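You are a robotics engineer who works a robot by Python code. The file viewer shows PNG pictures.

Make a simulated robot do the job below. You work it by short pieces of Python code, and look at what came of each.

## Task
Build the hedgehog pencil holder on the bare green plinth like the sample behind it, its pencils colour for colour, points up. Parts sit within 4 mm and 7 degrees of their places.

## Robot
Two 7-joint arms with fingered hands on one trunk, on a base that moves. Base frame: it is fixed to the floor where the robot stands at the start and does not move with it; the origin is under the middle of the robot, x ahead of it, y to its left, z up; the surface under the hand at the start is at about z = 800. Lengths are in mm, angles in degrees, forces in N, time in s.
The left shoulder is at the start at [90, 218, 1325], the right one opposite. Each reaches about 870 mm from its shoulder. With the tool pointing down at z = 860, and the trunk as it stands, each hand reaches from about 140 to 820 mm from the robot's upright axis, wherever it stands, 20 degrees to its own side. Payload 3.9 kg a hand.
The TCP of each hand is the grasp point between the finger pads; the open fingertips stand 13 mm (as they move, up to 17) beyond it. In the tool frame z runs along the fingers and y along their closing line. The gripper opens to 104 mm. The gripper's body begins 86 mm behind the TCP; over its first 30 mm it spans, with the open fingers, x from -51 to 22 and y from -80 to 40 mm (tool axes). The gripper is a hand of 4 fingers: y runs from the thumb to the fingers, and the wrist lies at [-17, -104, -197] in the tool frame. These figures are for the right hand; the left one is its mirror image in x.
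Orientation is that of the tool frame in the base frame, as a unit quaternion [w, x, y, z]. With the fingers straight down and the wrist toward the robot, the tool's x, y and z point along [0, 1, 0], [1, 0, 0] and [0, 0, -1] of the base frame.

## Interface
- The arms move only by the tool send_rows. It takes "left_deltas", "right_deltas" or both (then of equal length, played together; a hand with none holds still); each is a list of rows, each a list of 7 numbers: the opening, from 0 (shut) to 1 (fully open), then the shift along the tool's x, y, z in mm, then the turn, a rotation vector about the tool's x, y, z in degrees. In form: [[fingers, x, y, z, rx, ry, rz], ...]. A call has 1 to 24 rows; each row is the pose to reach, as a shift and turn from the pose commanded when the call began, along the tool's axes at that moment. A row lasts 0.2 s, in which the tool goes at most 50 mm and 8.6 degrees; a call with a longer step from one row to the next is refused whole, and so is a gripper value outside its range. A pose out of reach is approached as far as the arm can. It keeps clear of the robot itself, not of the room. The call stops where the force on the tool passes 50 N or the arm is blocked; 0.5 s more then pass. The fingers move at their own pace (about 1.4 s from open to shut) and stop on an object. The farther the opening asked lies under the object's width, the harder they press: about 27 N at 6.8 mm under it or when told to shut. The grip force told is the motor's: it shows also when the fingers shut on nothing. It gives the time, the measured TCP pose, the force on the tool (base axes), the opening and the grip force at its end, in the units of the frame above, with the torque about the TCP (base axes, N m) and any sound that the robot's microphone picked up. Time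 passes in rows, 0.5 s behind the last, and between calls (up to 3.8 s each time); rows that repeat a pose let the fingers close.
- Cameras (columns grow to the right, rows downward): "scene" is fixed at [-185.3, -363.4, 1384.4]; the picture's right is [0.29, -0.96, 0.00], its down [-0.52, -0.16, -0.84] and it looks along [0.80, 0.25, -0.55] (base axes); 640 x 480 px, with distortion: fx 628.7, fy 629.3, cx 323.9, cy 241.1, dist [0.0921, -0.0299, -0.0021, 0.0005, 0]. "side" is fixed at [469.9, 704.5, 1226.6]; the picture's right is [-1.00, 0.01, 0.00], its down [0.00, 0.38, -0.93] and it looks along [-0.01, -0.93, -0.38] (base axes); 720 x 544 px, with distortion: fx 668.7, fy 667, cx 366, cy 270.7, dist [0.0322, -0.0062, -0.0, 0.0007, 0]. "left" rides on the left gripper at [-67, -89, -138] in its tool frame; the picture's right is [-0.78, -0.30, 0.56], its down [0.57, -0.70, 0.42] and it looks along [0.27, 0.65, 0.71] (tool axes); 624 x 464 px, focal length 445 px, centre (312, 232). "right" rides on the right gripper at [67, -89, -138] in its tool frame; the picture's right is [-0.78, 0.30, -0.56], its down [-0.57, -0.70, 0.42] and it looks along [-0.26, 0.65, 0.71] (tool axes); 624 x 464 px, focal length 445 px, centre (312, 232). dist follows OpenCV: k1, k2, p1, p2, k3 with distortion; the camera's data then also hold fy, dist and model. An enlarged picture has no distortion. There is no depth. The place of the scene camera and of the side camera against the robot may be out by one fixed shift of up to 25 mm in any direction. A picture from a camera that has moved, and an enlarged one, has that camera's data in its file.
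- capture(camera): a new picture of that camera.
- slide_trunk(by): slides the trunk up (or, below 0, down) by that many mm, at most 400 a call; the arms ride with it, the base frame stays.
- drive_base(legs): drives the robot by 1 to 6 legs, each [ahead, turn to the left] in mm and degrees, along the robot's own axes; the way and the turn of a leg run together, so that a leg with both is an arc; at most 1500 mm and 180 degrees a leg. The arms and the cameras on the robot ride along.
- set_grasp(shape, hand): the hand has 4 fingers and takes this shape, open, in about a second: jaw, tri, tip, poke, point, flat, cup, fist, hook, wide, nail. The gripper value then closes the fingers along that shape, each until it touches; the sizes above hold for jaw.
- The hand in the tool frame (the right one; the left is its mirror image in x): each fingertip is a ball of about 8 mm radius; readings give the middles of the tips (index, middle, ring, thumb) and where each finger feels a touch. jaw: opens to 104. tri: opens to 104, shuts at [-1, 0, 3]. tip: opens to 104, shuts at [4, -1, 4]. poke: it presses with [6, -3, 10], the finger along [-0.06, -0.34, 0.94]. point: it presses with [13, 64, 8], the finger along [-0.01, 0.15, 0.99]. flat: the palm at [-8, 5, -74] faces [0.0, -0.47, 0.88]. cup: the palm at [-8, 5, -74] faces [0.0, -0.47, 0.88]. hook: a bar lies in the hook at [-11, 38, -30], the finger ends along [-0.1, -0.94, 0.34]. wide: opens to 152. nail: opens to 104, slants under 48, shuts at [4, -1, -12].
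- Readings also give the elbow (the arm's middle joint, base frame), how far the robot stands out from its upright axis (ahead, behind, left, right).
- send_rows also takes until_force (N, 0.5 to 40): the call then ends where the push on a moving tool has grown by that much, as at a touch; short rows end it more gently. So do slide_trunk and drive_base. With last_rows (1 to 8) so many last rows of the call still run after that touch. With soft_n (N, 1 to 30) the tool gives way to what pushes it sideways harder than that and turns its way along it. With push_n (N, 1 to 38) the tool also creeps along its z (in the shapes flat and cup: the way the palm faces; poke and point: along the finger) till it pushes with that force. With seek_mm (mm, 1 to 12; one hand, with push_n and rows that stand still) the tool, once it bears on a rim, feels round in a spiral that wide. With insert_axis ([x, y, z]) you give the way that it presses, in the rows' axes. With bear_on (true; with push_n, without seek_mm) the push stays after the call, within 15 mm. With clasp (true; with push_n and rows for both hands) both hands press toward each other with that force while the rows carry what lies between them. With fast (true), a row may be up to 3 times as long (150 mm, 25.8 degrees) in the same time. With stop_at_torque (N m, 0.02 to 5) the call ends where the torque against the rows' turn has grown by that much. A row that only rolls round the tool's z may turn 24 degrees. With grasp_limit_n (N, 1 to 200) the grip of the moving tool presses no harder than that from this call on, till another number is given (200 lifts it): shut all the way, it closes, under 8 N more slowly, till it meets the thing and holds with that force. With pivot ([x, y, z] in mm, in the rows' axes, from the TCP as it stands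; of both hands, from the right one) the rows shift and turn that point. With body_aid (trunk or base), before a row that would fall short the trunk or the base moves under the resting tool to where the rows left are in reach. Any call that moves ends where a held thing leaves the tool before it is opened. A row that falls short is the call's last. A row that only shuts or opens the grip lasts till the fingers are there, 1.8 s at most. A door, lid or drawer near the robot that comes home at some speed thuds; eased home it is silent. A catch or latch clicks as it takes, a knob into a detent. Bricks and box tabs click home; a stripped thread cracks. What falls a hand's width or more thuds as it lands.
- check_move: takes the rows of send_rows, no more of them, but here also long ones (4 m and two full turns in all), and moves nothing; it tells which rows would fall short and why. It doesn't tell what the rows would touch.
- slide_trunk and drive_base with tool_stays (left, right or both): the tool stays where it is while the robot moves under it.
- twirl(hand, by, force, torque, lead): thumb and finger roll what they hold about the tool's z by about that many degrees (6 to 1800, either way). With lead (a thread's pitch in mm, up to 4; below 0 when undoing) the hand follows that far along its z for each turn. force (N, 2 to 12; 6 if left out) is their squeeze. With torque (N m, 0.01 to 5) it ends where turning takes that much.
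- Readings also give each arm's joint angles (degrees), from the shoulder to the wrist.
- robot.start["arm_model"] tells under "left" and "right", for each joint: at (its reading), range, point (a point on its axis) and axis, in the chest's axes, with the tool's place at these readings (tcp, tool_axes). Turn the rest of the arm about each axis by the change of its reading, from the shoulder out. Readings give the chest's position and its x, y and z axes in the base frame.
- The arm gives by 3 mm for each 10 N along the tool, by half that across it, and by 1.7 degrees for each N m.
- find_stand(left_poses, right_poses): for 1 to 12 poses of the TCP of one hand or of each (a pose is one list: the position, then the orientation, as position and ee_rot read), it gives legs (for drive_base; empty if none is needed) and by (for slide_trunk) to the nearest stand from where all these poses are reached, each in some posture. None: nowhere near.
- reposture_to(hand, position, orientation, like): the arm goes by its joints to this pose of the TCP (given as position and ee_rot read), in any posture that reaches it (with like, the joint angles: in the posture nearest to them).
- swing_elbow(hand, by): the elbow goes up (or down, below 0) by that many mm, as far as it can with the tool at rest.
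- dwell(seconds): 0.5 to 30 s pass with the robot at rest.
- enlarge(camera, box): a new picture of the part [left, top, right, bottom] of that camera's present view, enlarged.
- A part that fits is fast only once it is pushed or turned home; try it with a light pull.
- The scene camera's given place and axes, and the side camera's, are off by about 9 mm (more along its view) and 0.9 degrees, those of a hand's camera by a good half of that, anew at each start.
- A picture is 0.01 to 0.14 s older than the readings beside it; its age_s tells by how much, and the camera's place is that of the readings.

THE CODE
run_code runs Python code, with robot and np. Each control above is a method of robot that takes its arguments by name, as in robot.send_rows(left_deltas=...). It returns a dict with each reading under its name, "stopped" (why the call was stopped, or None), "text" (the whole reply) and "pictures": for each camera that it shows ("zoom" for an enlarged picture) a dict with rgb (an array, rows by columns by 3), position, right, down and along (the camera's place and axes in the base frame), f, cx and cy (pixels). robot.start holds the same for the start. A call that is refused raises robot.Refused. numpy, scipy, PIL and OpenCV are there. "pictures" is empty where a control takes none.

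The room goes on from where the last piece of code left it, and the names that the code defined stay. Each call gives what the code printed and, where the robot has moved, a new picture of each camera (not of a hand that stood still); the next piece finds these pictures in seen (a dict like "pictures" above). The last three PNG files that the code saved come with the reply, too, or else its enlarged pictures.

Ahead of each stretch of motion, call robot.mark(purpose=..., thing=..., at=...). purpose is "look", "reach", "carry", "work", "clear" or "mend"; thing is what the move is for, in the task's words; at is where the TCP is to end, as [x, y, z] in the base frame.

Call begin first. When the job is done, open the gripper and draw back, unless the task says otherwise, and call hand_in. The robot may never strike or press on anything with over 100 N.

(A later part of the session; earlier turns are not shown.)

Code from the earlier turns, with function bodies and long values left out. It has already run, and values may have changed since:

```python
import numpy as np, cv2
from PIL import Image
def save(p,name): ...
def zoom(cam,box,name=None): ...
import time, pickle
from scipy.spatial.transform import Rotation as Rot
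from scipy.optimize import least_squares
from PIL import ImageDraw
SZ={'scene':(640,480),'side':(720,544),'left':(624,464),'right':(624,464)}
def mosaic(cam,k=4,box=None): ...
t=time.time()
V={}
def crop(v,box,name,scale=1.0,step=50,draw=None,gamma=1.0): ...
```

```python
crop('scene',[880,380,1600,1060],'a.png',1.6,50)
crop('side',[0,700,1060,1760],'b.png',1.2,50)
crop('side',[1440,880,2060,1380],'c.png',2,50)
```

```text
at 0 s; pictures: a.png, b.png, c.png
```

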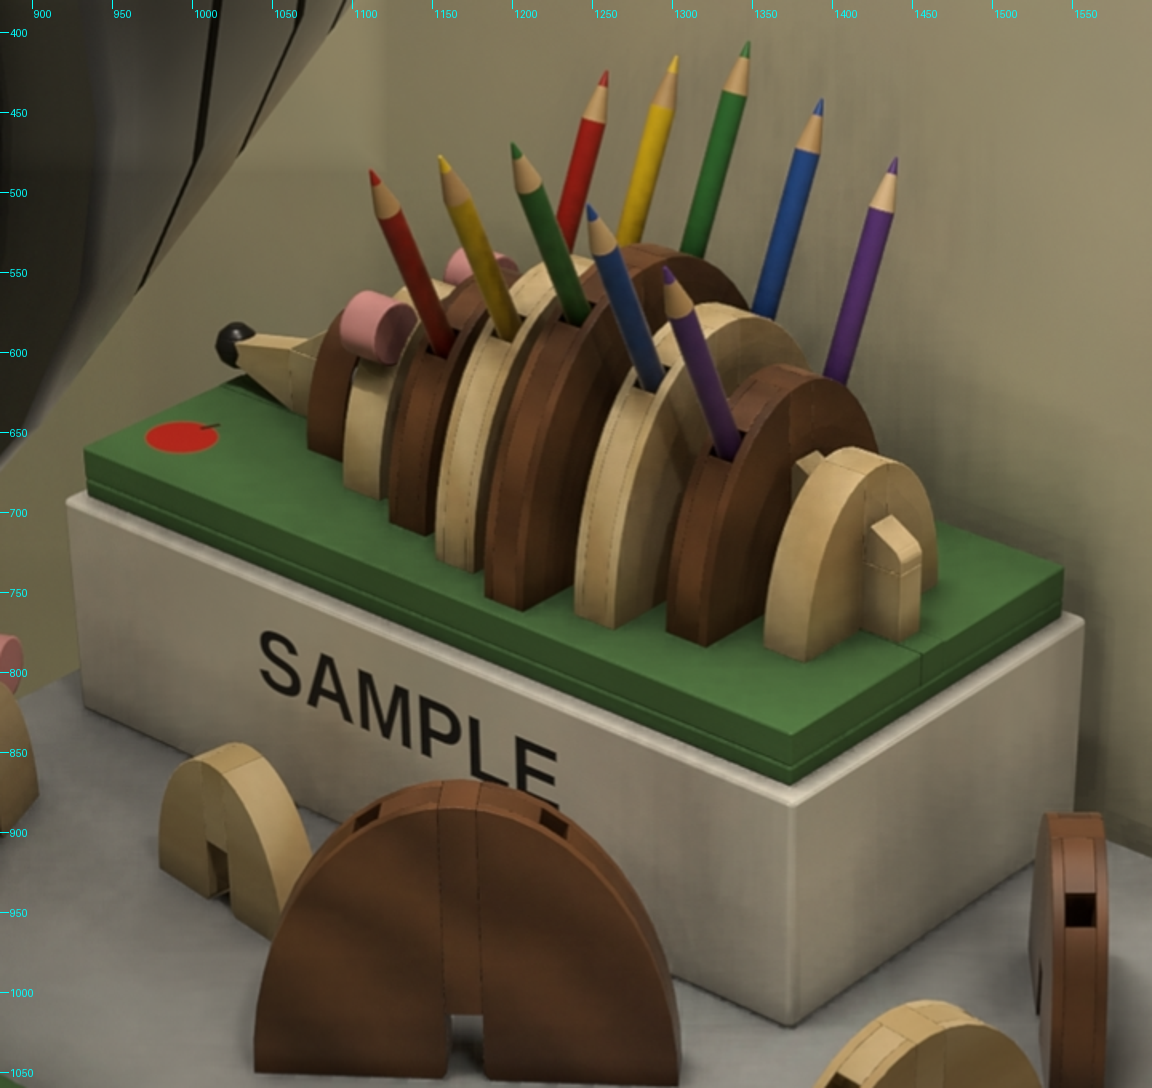

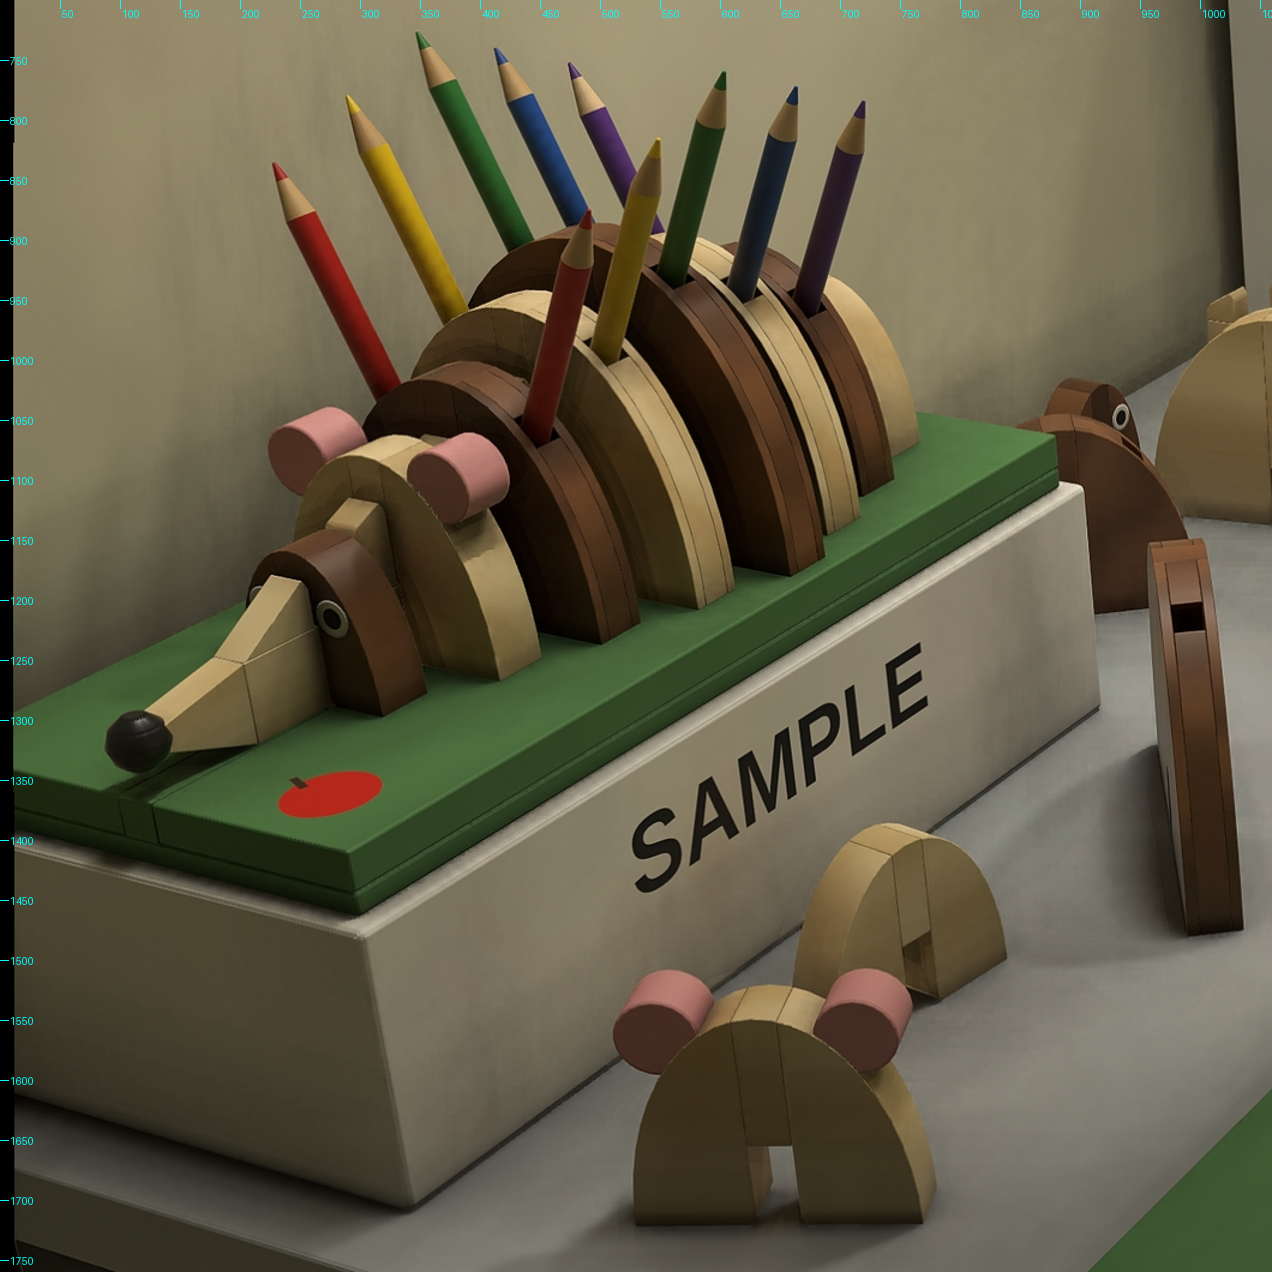

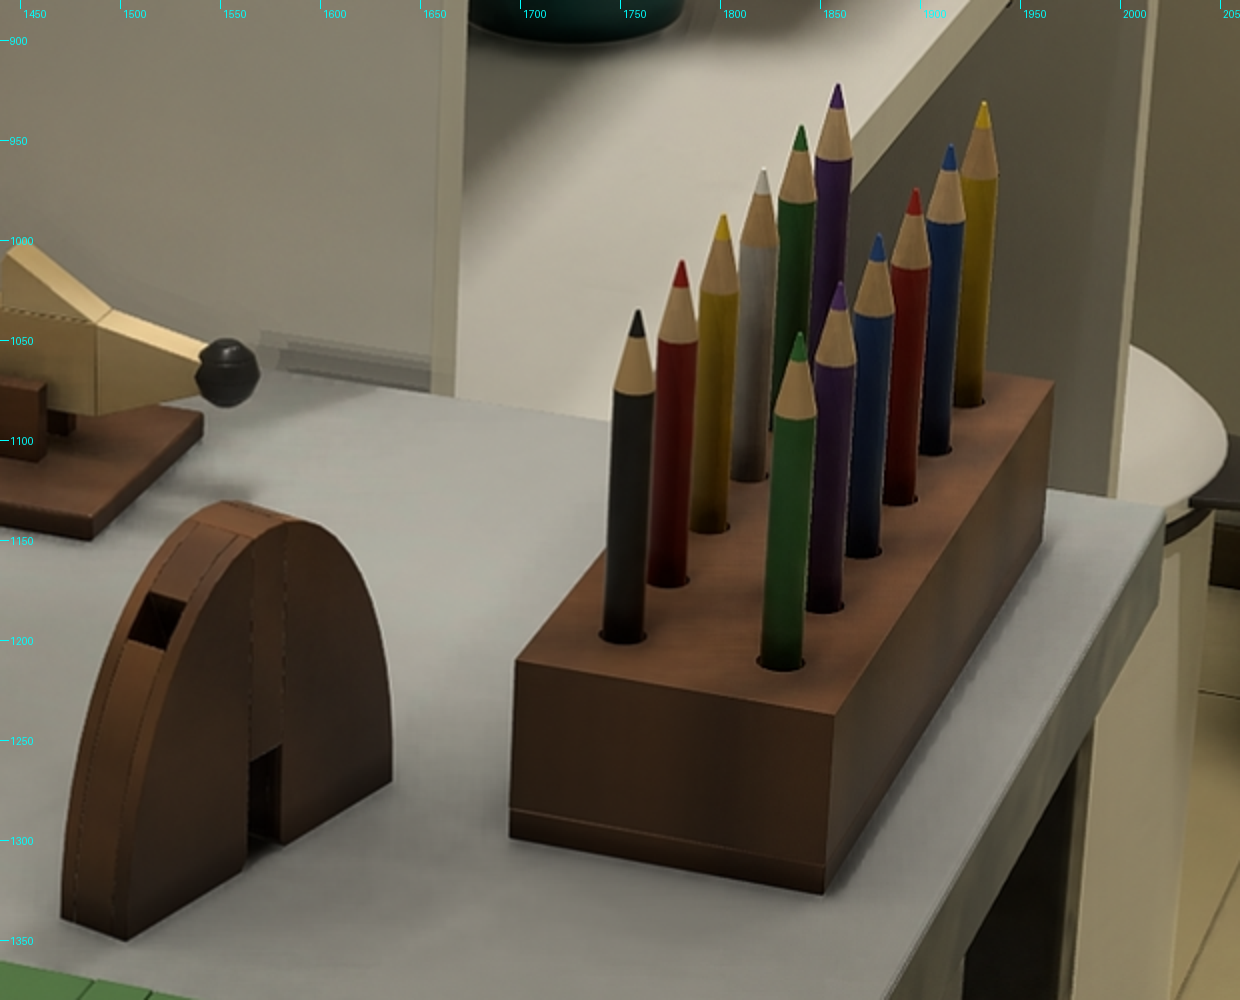

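```python
crop('scene',[980,1170,1600,1830],'a.png',1.7,50)
crop('side',[550,0,1800,480],'b.png',1.2,50,gamma=0.6)
crop('scene',[1900,250,2300,800],'c.png',1.6,50,gamma=0.6)
```

```text
at 0 s; pictures: a.png, b.png, c.png
```

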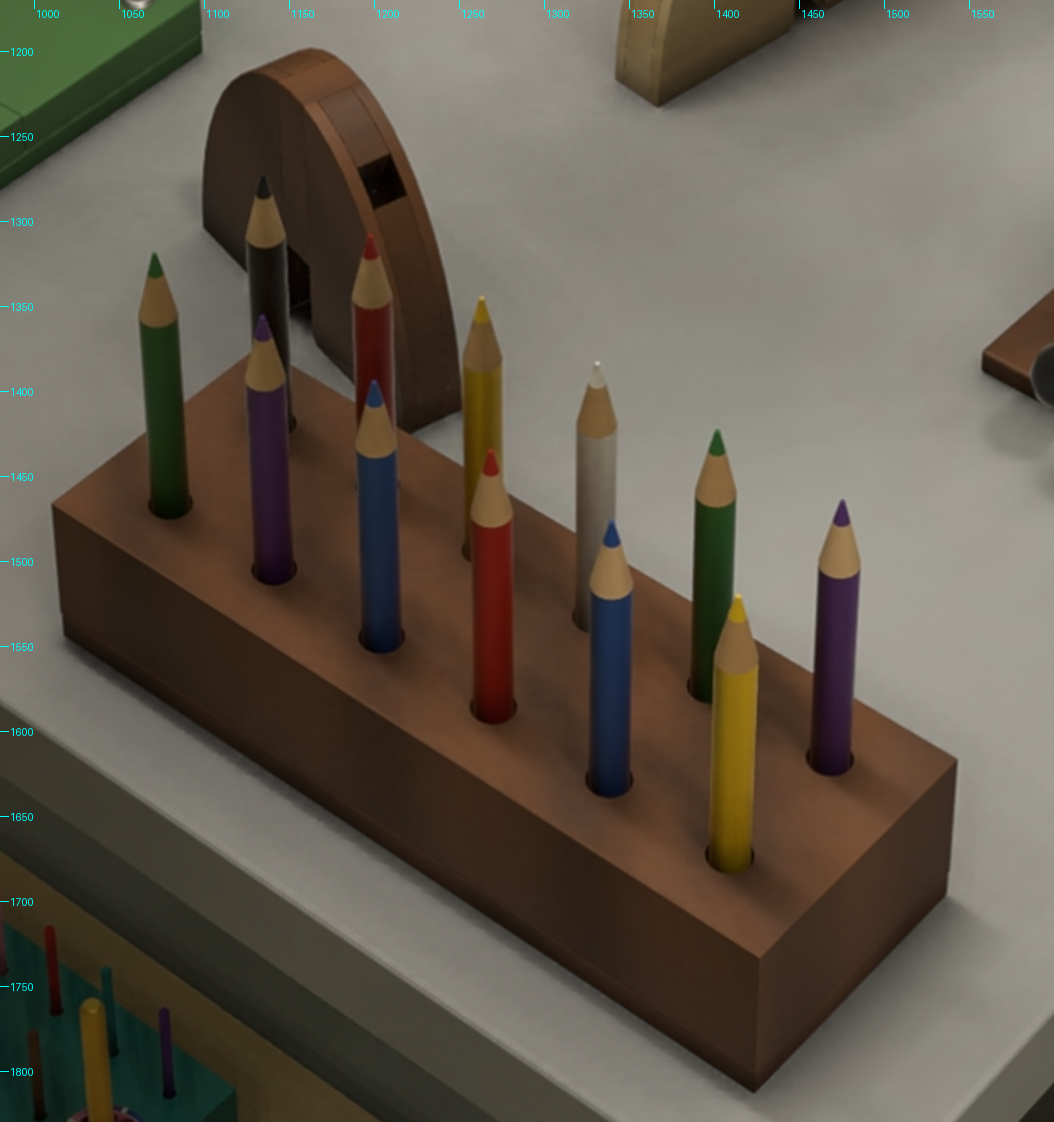

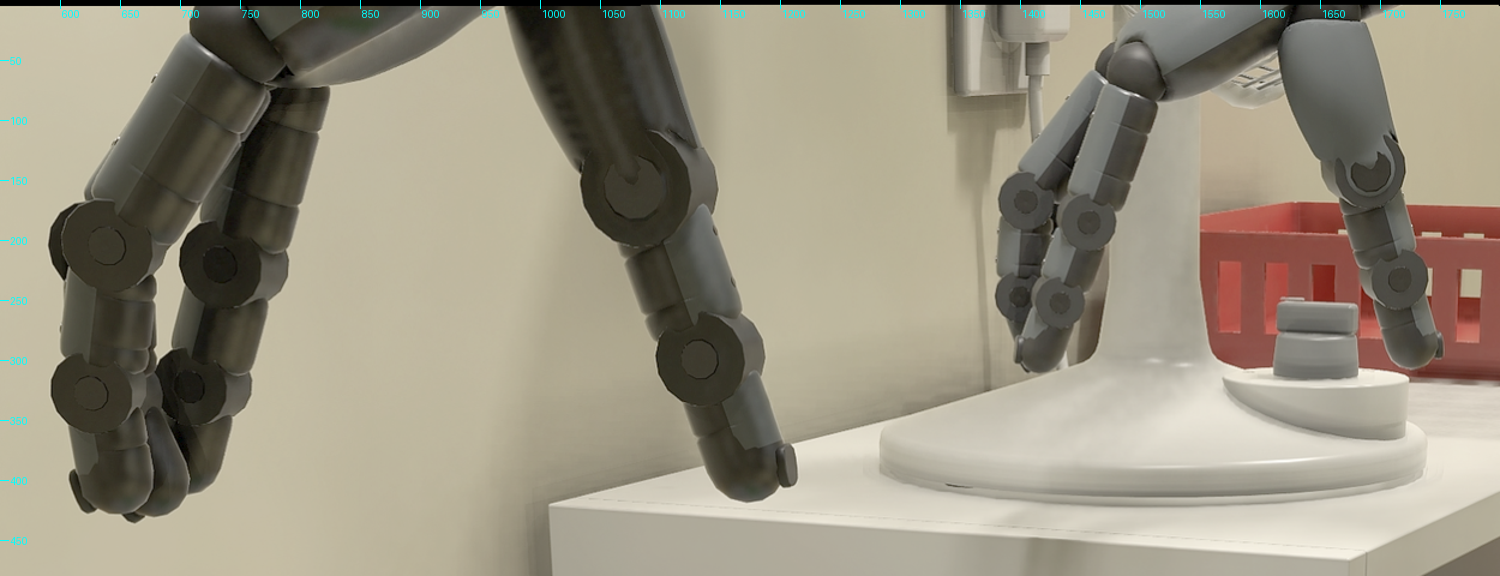

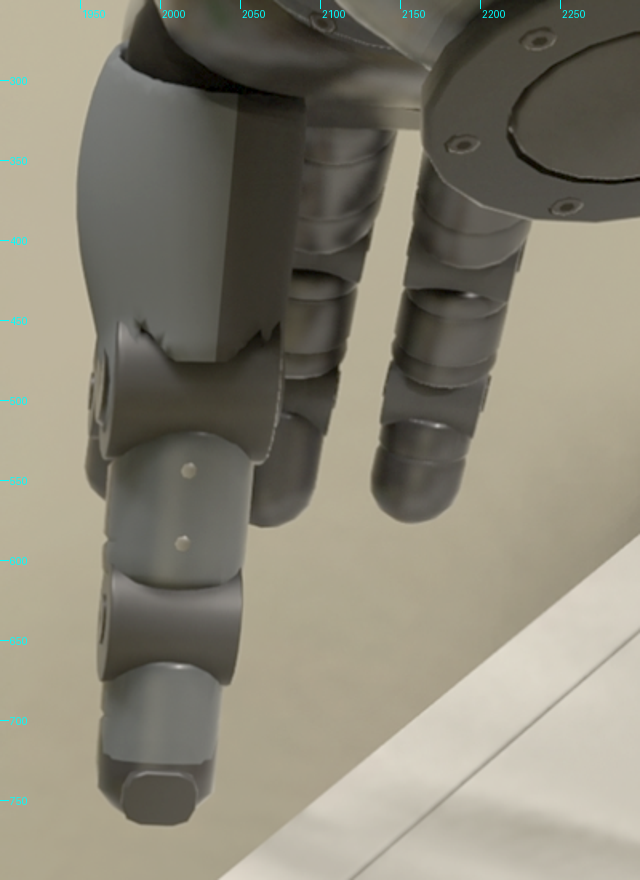

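```python
OBS=[]
def add(view,x0,y0,s,**pts):
    for n,(X,Y) in pts.items(): OBS.append((view,n,np.array([(X+0.5)/s-0.5+x0,(Y+0.5)/s-0.5+y0])))
add('scene',0,0,1,pA=(424,1055),pB=(664,935),pC=(1097,1167),pD=(860,1329),s1a=(632,1031),s1b=(613,1042),s1c=(725,1086),s1d=(707,1096),s2a=(881,1174),s2b=(861,1185),s2c=(936,1206),s2d=(917,1218),scr1=(659,949),scr2=(1060,1167),apple=(496,1046))
add('side',0,0,1,pA=(1319,1928),pB=(866,1801),pC=(1331,1339),pD=(1683,1408),s1a=(1169,1739),s1b=(1203,1747),s1c=(1279,1613),s1d=(1311,1620),s2a=(1412,1458),s2b=(1441,1464),s2c=(1453,1412),s2d=(1481,1417),scr1=(923,1782),scr2=(1345,1354),apple=(1264,1855))
add('scene',1300,850,1.6,T_L1a=(67,586),T_L1b=(107,612),T_L1c=(384,453),L1s1=(238,469),L1s2=(265,457),L1h1=(170,321),L1h2=(188,335),L1h3=(165,364),L1h4=(145,350),T_L2a=(517,544),T_L2b=(570,561),L2h1=(597,267),L2h2=(627,275),L2h3=(612,308),L2h4=(583,299),T_D2a=(378,360),T_D2b=(431,360),D2h1=(393,141),D2h2=(423,141),D2h3=(423,175),D2h4=(393,175),eye1=(735,234),eye2=(801,264),T_Fa=(825,352),T_Fb=(856,330),nose=(490,866),cr1=(413,845),cr2=(648,975),k1=(547,765),k2=(584,781),hp1=(604,674),hp2=(637,689))
add('side',840,860,1.6,T_L1a=(724,640),T_L1b=(758,617),T_L1d=(389,549),L1h1=(623,340),L1h2=(643,330),L1h3=(666,357),L1h4=(645,369),L2h1=(441,198),L2h2=(459,190),L2h3=(477,214),L2h4=(459,222),eye1=(151,299),nose=(1142,330),cr1=(1033,450),cr2=(1123,362),k1=(1036,290),k2=(1051,277),hp1=(966,231),hp2=(981,223))
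add('r0',0,0,1,L1h4=(63,699),L1h1=(95,677),L1h2=(114,706),L1h3=(82,723),T_L1c=(373,785),L1s1=(170,800),L1s2=(207,792),T_L2a=(441,937),T_L2b=(481,975),L2h4=(572,794),L2h1=(598,773),L2h2=(619,797),L2h3=(593,819),T_D2a=(421,675),T_D2b=(472,693),D2h1=(499,514),D2h2=(529,523),D2h3=(518,557),D2h4=(487,547),eye1=(783,696),eye2=(821,751),T_Fa=(812,815),T_Fb=(845,801),nose=(138,1440),cr1=(125,1310),cr2=(284,1526),k1=(260,1339),k2=(282,1372),hp1=(360,1270),hp2=(382,1303),SD=(270,237),SC=(668,171),T_Bb=(58,494))
add('scene',880,380,1.6,nr=(372,171),ny=(441,156),ng=(514,143),nb=(590,205),np_=(666,267),fr=(606,71),fy=(676,56),fg=(748,42),fb=(822,99),fp=(896,158),SA=(84,450),SD=(791,734),SC=(1064,568),Sapple=(182,437),Snose=(236,345),T_Ba=(254,1072),T_Bb=(680,1086))
add('side',0,700,1.2,nr=(590,210),ny=(659,138),ng=(724,72),nb=(796,87),np_=(864,101),fr=(275,163),fy=(348,96),fg=(418,32),fb=(497,48),fp=(570,63),SA=(350,852),SD=(1056,435),Sapple=(330,794),Snose=(138,741),T_Ba=(1243,930),T_Ea=(922,1223),T_Eb=(936,1186),T_Ta=(1007,959))
add('l0',1280,260,1,fr=(248,238),fy=(335,164),fg=(433,84),fb=(575,65),fp=(722,46),nr=(268,605),ny=(369,543),ng=(486,474),nb=(651,460),np_=(822,445),SA=(72,941),SC=(1077,240),Sapple=(130,850),Snose=(62,718),T_Ea=(357,1431),T_Eb=(401,1406),T_Ta=(733,1202),T_Ba=(936,1403))
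add('scene',400,700,1,T_Ea=(419,240),T_Eb=(447,244))
add('scene',980,1170,1.7,n0=(154,252),n1=(262,315),n2=(374,381),n3=(491,449),n4=(612,520),n5=(738,595),f0=(263,176),f1=(370,234),f2=(481,296),f3=(597,362),f4=(717,430),f5=(842,500),bA=(51,505),bD=(759,957),T_bA=(64,636),T_bD=(756,1093),T_D1a=(204,227))
add('side',1440,880,2,n0=(800,332),n1=(840,282),n2=(879,234),n3=(916,188),n4=(951,144),n5=(984,101),f0=(638,310),f1=(682,260),f2=(723,214),f3=(764,168),f4=(801,125),f5=(838,84),bA=(835,714),bD=(1054,380),T_bA=(824,895),T_bD=(1042,542),T_D1a=(126,941))
add('side',550,0,1.2,K_lt=(741,462),K_lr=(115,478),K_rt=(1412,345),K_ri=(1043,349))
add('scene',1900,250,1.6,K_rt=(155,770),K_rm=(268,478),K_rr=(416,477))
def qR(q): return Rot.from_quat([q[1],q[2],q[3],q[0]]).as_matrix()
def Rq(R):
    q=Rot.from_matrix(R).as_quat(); return [q[3],q[0],q[1],q[2]]
S=robot.start
def tipsW(r,h): return np.array(r[h+'_position'])+np.array(r[h+'_fingertips'])@qR(r[h+'_ee_rot']).T
tl=tipsW(S,'left'); tr=tipsW(S,'right')
KNOWN={'K_lt':tl[3],'K_lr':tl[2],'K_rt':tr[3],'K_ri':tr[0],'K_rm':tr[1],'K_rr':tr[2]}
def camR(v):
    R=np.array([v['right'],v['down'],v['along']]).T
    u,_,vt=np.linalg.svd(R); return u@vt
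for v in V.values():
    v['R0']=camR(v); v['p0']=np.array(v['position'],float); v['R']=v['R0'].copy(); v['p']=v['p0'].copy()
def proj(v,P):
    if isinstance(v,str): v=V[v]
    Q=(np.asarray(P,float)-v['p'])@v['R']
    return np.stack([v['cx']+v['f']*Q[...,0]/Q[...,2],v['cy']+v['f']*Q[...,1]/Q[...,2]],-1)
def ray(v,uv):
    if isinstance(v,str): v=V[v]
    d=v['R']@np.array([(uv[0]-v['cx'])/v['f'],(uv[1]-v['cy'])/v['f'],1.]); return v['p'],d/np.linalg.norm(d)
def onz(v,uv,z):
    p,d=ray(v,uv); return p+d*(z-p[2])/d[2]
def onplane(v,uv,p0,n):
    p,d=ray(v,uv); return p+d*np.dot(np.array(p0)-p,n)/np.dot(d,n)
def tri(obs):
    A=np.zeros((3,3));b=np.zeros(3)
    for v,uv in obs:
        p,d=ray(v,uv); M=np.eye(3)-np.outer(d,d); A+=M;b+=M@p
    return np.linalg.solve(A,b)
def BA():
    names=sorted({n for _,n,_ in OBS if n not in KNOWN and sum(m==n for _,m,_ in OBS)>1})
    vs=['scene','side','r0','l0']
    P0=np.array([tri([(v,uv) for v,m,uv in OBS if m==n]) for n in names])
    def setc(x):
        for i,k in enumerate(vs):
            V[k]['p']=V[k]['p0']+x[6*i:6*i+3]; V[k]['R']=V[k]['R0']@Rot.from_rotvec(np.radians(x[6*i+3:6*i+6])).as_matrix()
    def res(x,show=False):
        setc(x); P=dict(zip(names,x[25:].reshape(-1,3))); P.update(KNOWN); r=[]
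        for v,n,uv in OBS:
            if n in P:
                e=proj(v,P[n])-uv
                if show and np.linalg.norm(e)>2: print(v,n,e.round(1))
                r+=list(e/(3. if n in KNOWN else 1.))
        for n in names:
            if n.startswith('T_'): r.append((P[n][2]-x[24])/0.5)
        for i,k in enumerate(vs):
            sp,sr=(15,0.7) if i<2 else (3,0.35)
            r+=list(x[6*i:6*i+3]/sp)+list(x[6*i+3:6*i+6]/sr)
        return np.array(r)
    s=least_squares(res,np.r_[np.zeros(24),800,P0.ravel()],loss='soft_l1',f_scale=1.5)
    res(s.x,True)
    print(s.x[:24].reshape(4,6).round(2),s.x[24])
    return dict(zip(names,s.x[25:].reshape(-1,3)))
P=BA()
np.set_printoptions(suppress=True,precision=2,linewidth=160)
for n,p in P.items(): print(n,p.round(1))
```

```text
scene L1h1 [-3.2 -0.1]
scene L1h3 [ 2.5 -1. ]
scene cr2 [-1.7 -2.4]
side L2h2 [-2.5 -1.9]
side L2h4 [1.7 1.8]
side eye1 [-6.7 -0.8]
r0 eye1 [-2.8 10.7]
side K_lt [1.7 1.7]
side K_rt [-1.9 -3.7]
side K_ri [-4.5 -0.1]
scene K_rt [-1.2 -2.8]
scene K_rm [0.3 6.2]
[[ 1.242e+01 -9.330e+00  8.460e+00  3.900e-01 -7.000e-02  1.000e-02]
 [ 1.975e+01 -9.660e+00 -9.730e+00  3.000e-02 -4.800e-01 -4.400e-01]
 [ 2.460e+00 -2.280e+00 -6.600e-01 -8.000e-02 -3.200e-01  2.500e-01]
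 [ 9.620e+00  4.230e+00 -2.330e+00 -7.000e-02 -1.200e-01 -5.300e-01]] 800.5105069659301
D2h1 [ 678.9 -215.   854.7]
D2h2 [ 683.5 -221.5  853.2]
D2h3 [ 676.3 -224.1  847.7]
D2h4 [ 672.1 -217.2  849. ]
L1h1 [ 569.6 -184.7  865.6]
L1h2 [ 566.1 -191.3  865.4]
L1h3 [ 561.2 -188.   860.2]
L1h4 [ 564.3 -181.7  859.9]
L1s1 [ 576.6 -201.8  821.8]
L1s2 [ 583.6 -206.3  821.4]
L2h1 [ 621.1 -276.2  865.8]
L2h2 [ 618.5 -283.6  866. ]
L2h3 [ 613.2 -281.6  859.9]
L2h4 [ 616.  -274.2  859.7]
SA [783.9  98.2 886. ]
SC [ 793.8 -187.7  885.4]
SD [ 683.  -141.6  886. ]
Sapple [797.9  73.4 886.5]
Snose [838.1  71.9 898.5]
T_Ba [617.4 -16.7 800.5]
T_Bb [ 643.4 -124.4  800.5]
T_D1a [473.7 -98.7 800.5]
T_D2a [ 659.5 -218.1  800.7]
T_D2b [ 664.1 -231.   800.5]
T_Ea [668.6 108.8 800.5]
T_Eb [668.8  95.2 800.7]
T_Fa [ 696.9 -326.8  800.6]
T_Fb [ 708.8 -332.9  800.6]
T_L1a [ 547.9 -168.   800.4]
T_L1b [ 541.  -179.7  800.5]
T_L1c [ 622.2 -228.5  800.3]
T_L2a [ 595.2 -266.5  800.4]
T_L2b [ 592.1 -280.2  800.5]
T_Ta [674.2  -2.6 800.3]
T_bA [ 355.  -115.8  800.6]
T_bD [ 291.7 -267.3  800.5]
apple [533.8 184.4 816.8]
bA [ 355.  -115.6  834.5]
bD [ 291.6 -267.1  834.6]
cr1 [ 477.7 -266.1  804.8]
cr2 [ 454.3 -320.2  805.2]
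eye1 [ 700.4 -300.6  830.4]
eye2 [ 701.6 -317.6  823. ]
f0 [ 387.5 -147.4  894.7]
f1 [ 377.5 -171.3  894.9]
f2 [ 367.6 -195.2  894.8]
f3 [ 357.3 -219.5  894.8]
f4 [ 347.3 -243.5  894.7]
f5 [ 337.1 -267.6  894.7]
fb [ 812.  -112.  1004.6]
fg [ 821.7  -88.9 1014.5]
fp [ 802.4 -135.   994.4]
fr [841.1 -42.9 994.3]
fy [ 831.5  -66.  1004.5]
hp1 [ 494.8 -301.4  848.3]
hp2 [ 491.2 -308.9  848.2]
k1 [ 476.9 -293.4  835.7]
k2 [ 473.1 -301.1  836.4]
n0 [ 361.6 -136.4  895.1]
n1 [ 351.7 -160.4  895. ]
n2 [ 341.5 -184.5  894.9]
n3 [ 331.4 -208.6  895. ]
n4 [ 321.3 -232.7  895. ]
n5 [ 311.1 -256.8  895. ]
nb [ 724.8  -75.7 1004.4]
ng [ 734.6  -52.8 1014.4]
nose [ 451.  -286.4  828.1]
np_ [715.  -98.6 994.6]
nr [753.9  -6.5 994.4]
ny [ 744.1  -29.5 1004.8]
pA [519.9 209.1 816.2]
pB [631.1 162.7 815.5]
pC [529.9 -76.7 816.1]
pD [419.5 -31.3 816.1]
s1a [560.7 138.1 815.8]
s1b [551.8 141.5 815.8]
s1c [536.6  82.8 816.3]
s1d [527.9  86.2 816.5]
s2a [502.4  -0.5 816.1]
s2b [493.7   3.6 816.4]
s2c [490.3 -28.3 816.2]
s2d [481.7 -24.7 816.4]
scr1 [618.1 157.6 817.2]
scr2 [524.8 -64.  817.3]
at 0 s; pictures: none, as the robot has not moved
```

```python
O=np.mean([P[k] for k in('pA','pB','pC','pD')],0)
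uu=(P['pA']+P['pB']-P['pC']-P['pD'])+(P['SA']-P['SD']); uu[2]=0; uu/=np.linalg.norm(uu)
ww=np.array([uu[1],-uu[0],0]); zz=np.array([0,0,1.])
RT=np.array([ww,uu,zz]).T
print(O,np.degrees(np.arctan2(ww[1],ww[0])))
def toT(p): return (np.asarray(p)-O)@RT
def frT(q): return O+np.asarray(q,float)@RT.T
for n in ['s1a','s1b','s1c','s1d','s2a','s2b','s2c','s2d','pA','pB','pC','pD','apple','nose','k1','k2','hp1','hp2','cr1','cr2','n0','n5','f0','f5','SA','SD','SC']: print(n,toT(P[n]).round(1))
OS=(P['SA']+P['SC'])/2
for n in ['nr','ny','ng','nb','np_','fr','fy','fg','fb','fp','Snose','Sapple']: print(n,((P[n]-OS)@RT).round(1))
# shelf top corners
c1=tri([('scene',(1897,916)),('side',(1678,467))]); c2=tri([('scene',(2334,558)),('side',(1008,421))])
print('shelf',c1,c2,toT(c1),toT(c2), proj('scene',c1),proj('side',c1),proj('scene',c2),proj('side',c2))
print('table corners',[toT(onz(v,uv,800.5)).round(0) for v,uv in [('r0',(1155,1080)),('side',(2022,1134)),('side',(1462,2116)),('l0',(1428,1300))]])
print('fan',toT(onz('side',(1510,395),c1[2])))
```

```text
[525.08  65.93 815.98] -22.800520491214613
s1a [ 4.8 80.3 -0.2]
s1b [-4.7 80.  -0.2]
s1c [ 4.1 20.   0.4]
s1d [-5.2 19.8  0.5]
s2a [  4.8 -70.    0.1]
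s2b [ -4.7 -69.6   0.4]
s2c [   4.5 -100.4    0.2]
s2d [  -4.9 -100.4    0.4]
pA [-60.2 129.9   0.2]
pB [ 60.2 130.2  -0.5]
pC [  59.8 -129.7    0.2]
pD [ -59.7 -130.5    0.1]
apple [-37.9 112.6   0.8]
nose [  68.3 -353.5   12.1]
k1 [  94.8 -349.9   19.8]
k2 [  94.3 -358.5   20.4]
hp1 [ 114.4 -350.3   32.3]
hp2 [ 114.1 -358.7   32.2]
cr1 [  85.  -324.5  -11.2]
cr2 [  84.4 -383.4  -10.8]
n0 [ -72.2 -249.9   79.1]
n5 [ -72.2 -380.4   79. ]
f0 [ -44.2 -250.    78.7]
f5 [ -44.  -380.3   78.8]
SA [226.1 130.   70. ]
SD [ 226.  -130.1   70. ]
SC [ 346.  -129.7   69.4]
nr [-47.1  21.8 108.7]
ny [-47.2  -3.2 119.1]
ng [-46.9 -28.4 128.6]
nb [-47.  -53.3 118.7]
np_ [-47.2 -78.2 108.9]
fr [ 47.5  22.  108.6]
fy [ 47.5  -3.  118.8]
fg [ 47.4 -28.  128.8]
fb [ 47.3 -53.  118.9]
fp [ 47.4 -77.9 108.7]
Snose [  0.1 126.7  12.8]
Sapple [-37.5 112.4   0.8]
shelf [ 404.44 -357.49 1050.84] [ 682.53 -474.76 1050.54] [  52.87 -437.08  234.86] [ 354.67 -437.43  234.56] [1896.11  918.5 ] [1677.14  465.44] [2333.6   559.46] [1007.53  419.89]
table corners [array([ 355., -425.,  -15.]), array([-105., -424.,  -15.]), array([-106.,  155.,  -15.]), array([228., 154., -15.])]
fan [ 186.74 -597.26  234.86]
at 0 s; pictures: none, as the robot has not moved
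```

```python
def rectify(v,org,ex,ey,xr,yr,name=None,res=5,grid=10,gamma=1.0,polys=None):
    if isinstance(v,str): v=V[v]
    xs=np.arange(xr[0],xr[1],1/res); ys=np.arange(yr[1],yr[0],-1/res)
    X,Y=np.meshgrid(xs,ys)
    Pw=np.asarray(org)+X[...,None]*np.asarray(ex)+Y[...,None]*np.asarray(ey)
    uv=proj(v,Pw).astype(np.float32)
    im=cv2.remap(v['rgb'],uv[...,0],uv[...,1],cv2.INTER_CUBIC)
    if gamma!=1: im=(255*(im/255.)**gamma).astype(np.uint8)
    I=Image.fromarray(im); d=ImageDraw.Draw(I)
    for x in range(int(np.ceil(xr[0]/grid))*grid,int(xr[1]),grid):
        px=(x-xr[0])*res; d.text((px+2,0),str(x),fill=(0,255,255))
        for y in range(int(np.ceil(yr[0]/grid))*grid,int(yr[1]),grid):
            py=(yr[1]-y)*res; d.line([(px-1,py),(px+1,py)],fill=(0,255,255)); d.line([(px,py-1),(px,py+1)],fill=(0,255,255))
    for y in range(int(np.ceil(yr[0]/grid))*grid,int(yr[1]),grid): d.text((0,(yr[1]-y)*res-5),str(y),fill=(0,255,255))
    for pl in polys or []:
        d.line([((x-xr[0])*res,(yr[1]-y)*res) for x,y in pl],fill=(255,0,255))
    if name: I.save(name)
    return I
rectify('side',frT([0,-350.1,0]),ww,zz,(55,320),(-20,80),'a.png',res=6,gamma=0.7)
rectify('scene',frT([0,-358.6,0]),ww,zz,(55,320),(-20,80),'b.png',res=6,gamma=0.7)
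rectify('l0',OS-4.25*ww,-uu,zz,(-140,130),(-10,90),'c.png',res=6,gamma=0.7)
```

```text
at 0 s; pictures: a.png, b.png, c.png
```

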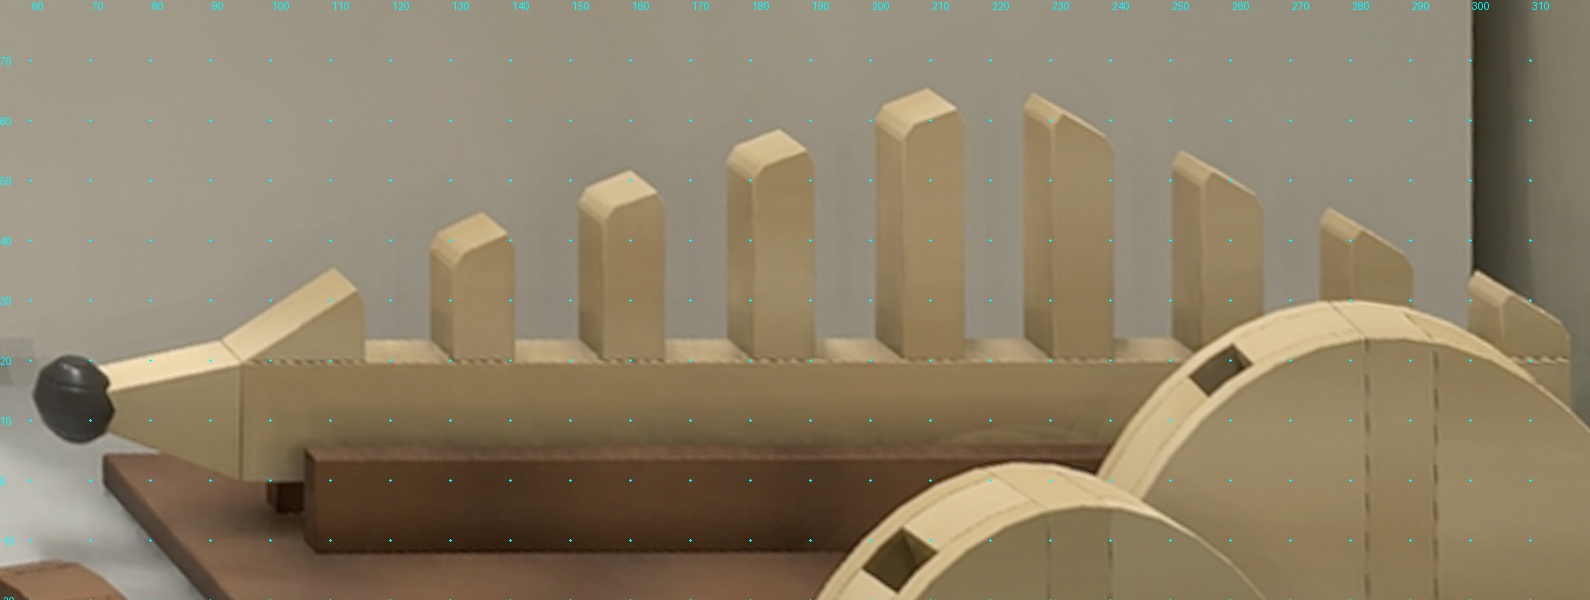

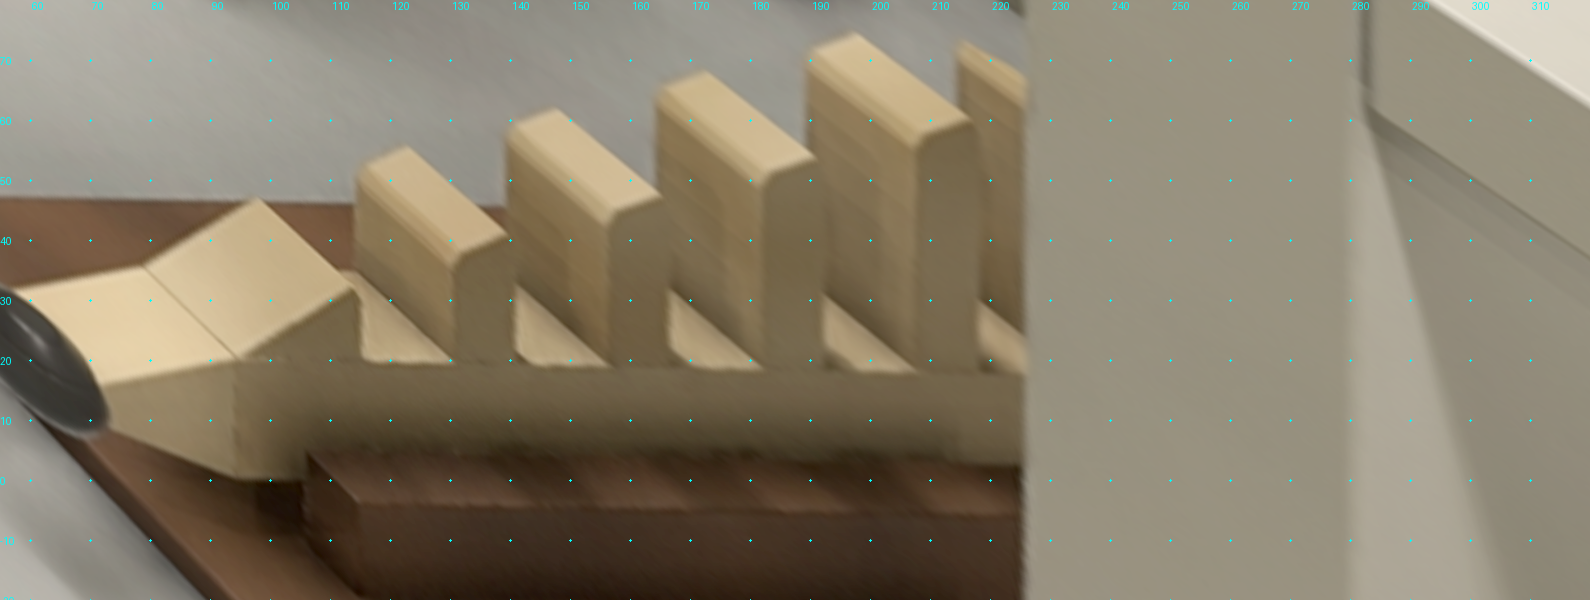

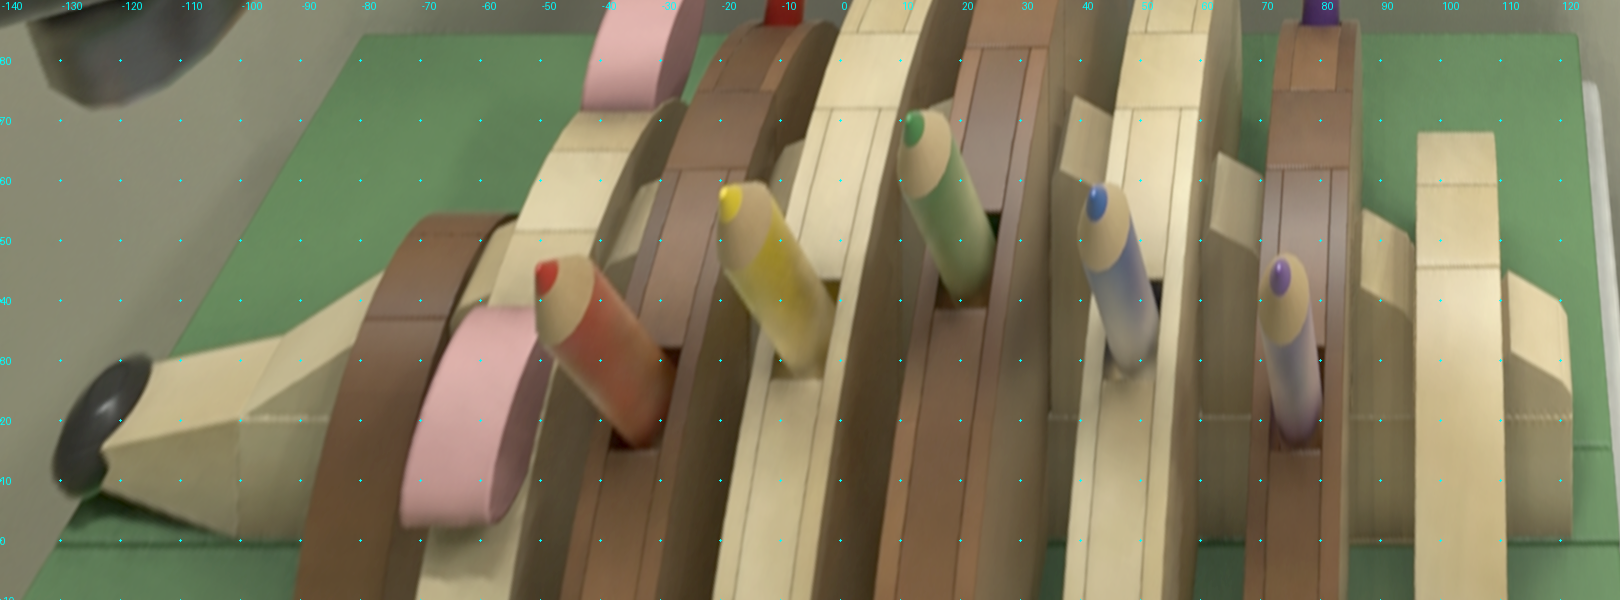

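```python
def facerect(v,a,b,hw,h,res=5,gamma=0.6):
    a=np.array(a);b=np.array(b); m=(a+b)/2; m[2]=800.5; e=b-a; e[2]=0; L=np.linalg.norm(e); e/=L
    print('width',L.round(1))
    t=np.linspace(0,np.pi,60)
    return rectify(v,m,e,zz,(-hw,hw),(-5,h+8),None,res=res,gamma=gamma,polys=[list(zip(L/2*np.cos(t),h*np.sin(t)))])
def sheet(ims,name,cols=3):
    w=max(i.size[0] for i in ims); h=max(i.size[1] for i in ims); rows=(len(ims)+cols-1)//cols
    S_=Image.new('RGB',(w*min(cols,len(ims)),h*rows))
    for k,i in enumerate(ims): S_.paste(i,((k%cols)*w,(k//cols)*h))
    S_.save(name)
def cm(x0,y0,s,X,Y): return ((X+0.5)/s-0.5+x0,(Y+0.5)/s-0.5+y0)
zt=800.5
ims=[facerect('scene',P['T_Ba'],P['T_Bb'],62,82),
facerect('side',onz('side',cm(840,860,1.6,389,549),zt),P['T_L1a'],62,72),
facerect('side',onz('side',cm(0,700,1.2,635,1225),zt),P['T_Ea'],62,52),
facerect('side',P['T_D1a'],onz('side',cm(1440,880,2,392,781),zt),62,62)]
sheet(ims,'a.png',2)
zf=zoom('right',[178,160,226,210]); z2=zoom('scene',[425,230,470,275]); z3=zoom('side',[45,275,105,335])
sheet([Image.fromarray((255*(z['rgb']/255.)**0.55).astype(np.uint8)) for z in (zf,z2,z3)],'b.png',3)
```

```text
width 110.8
width 94.0
width 62.3
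width 77.7
at 0 s; pictures: a.png
```

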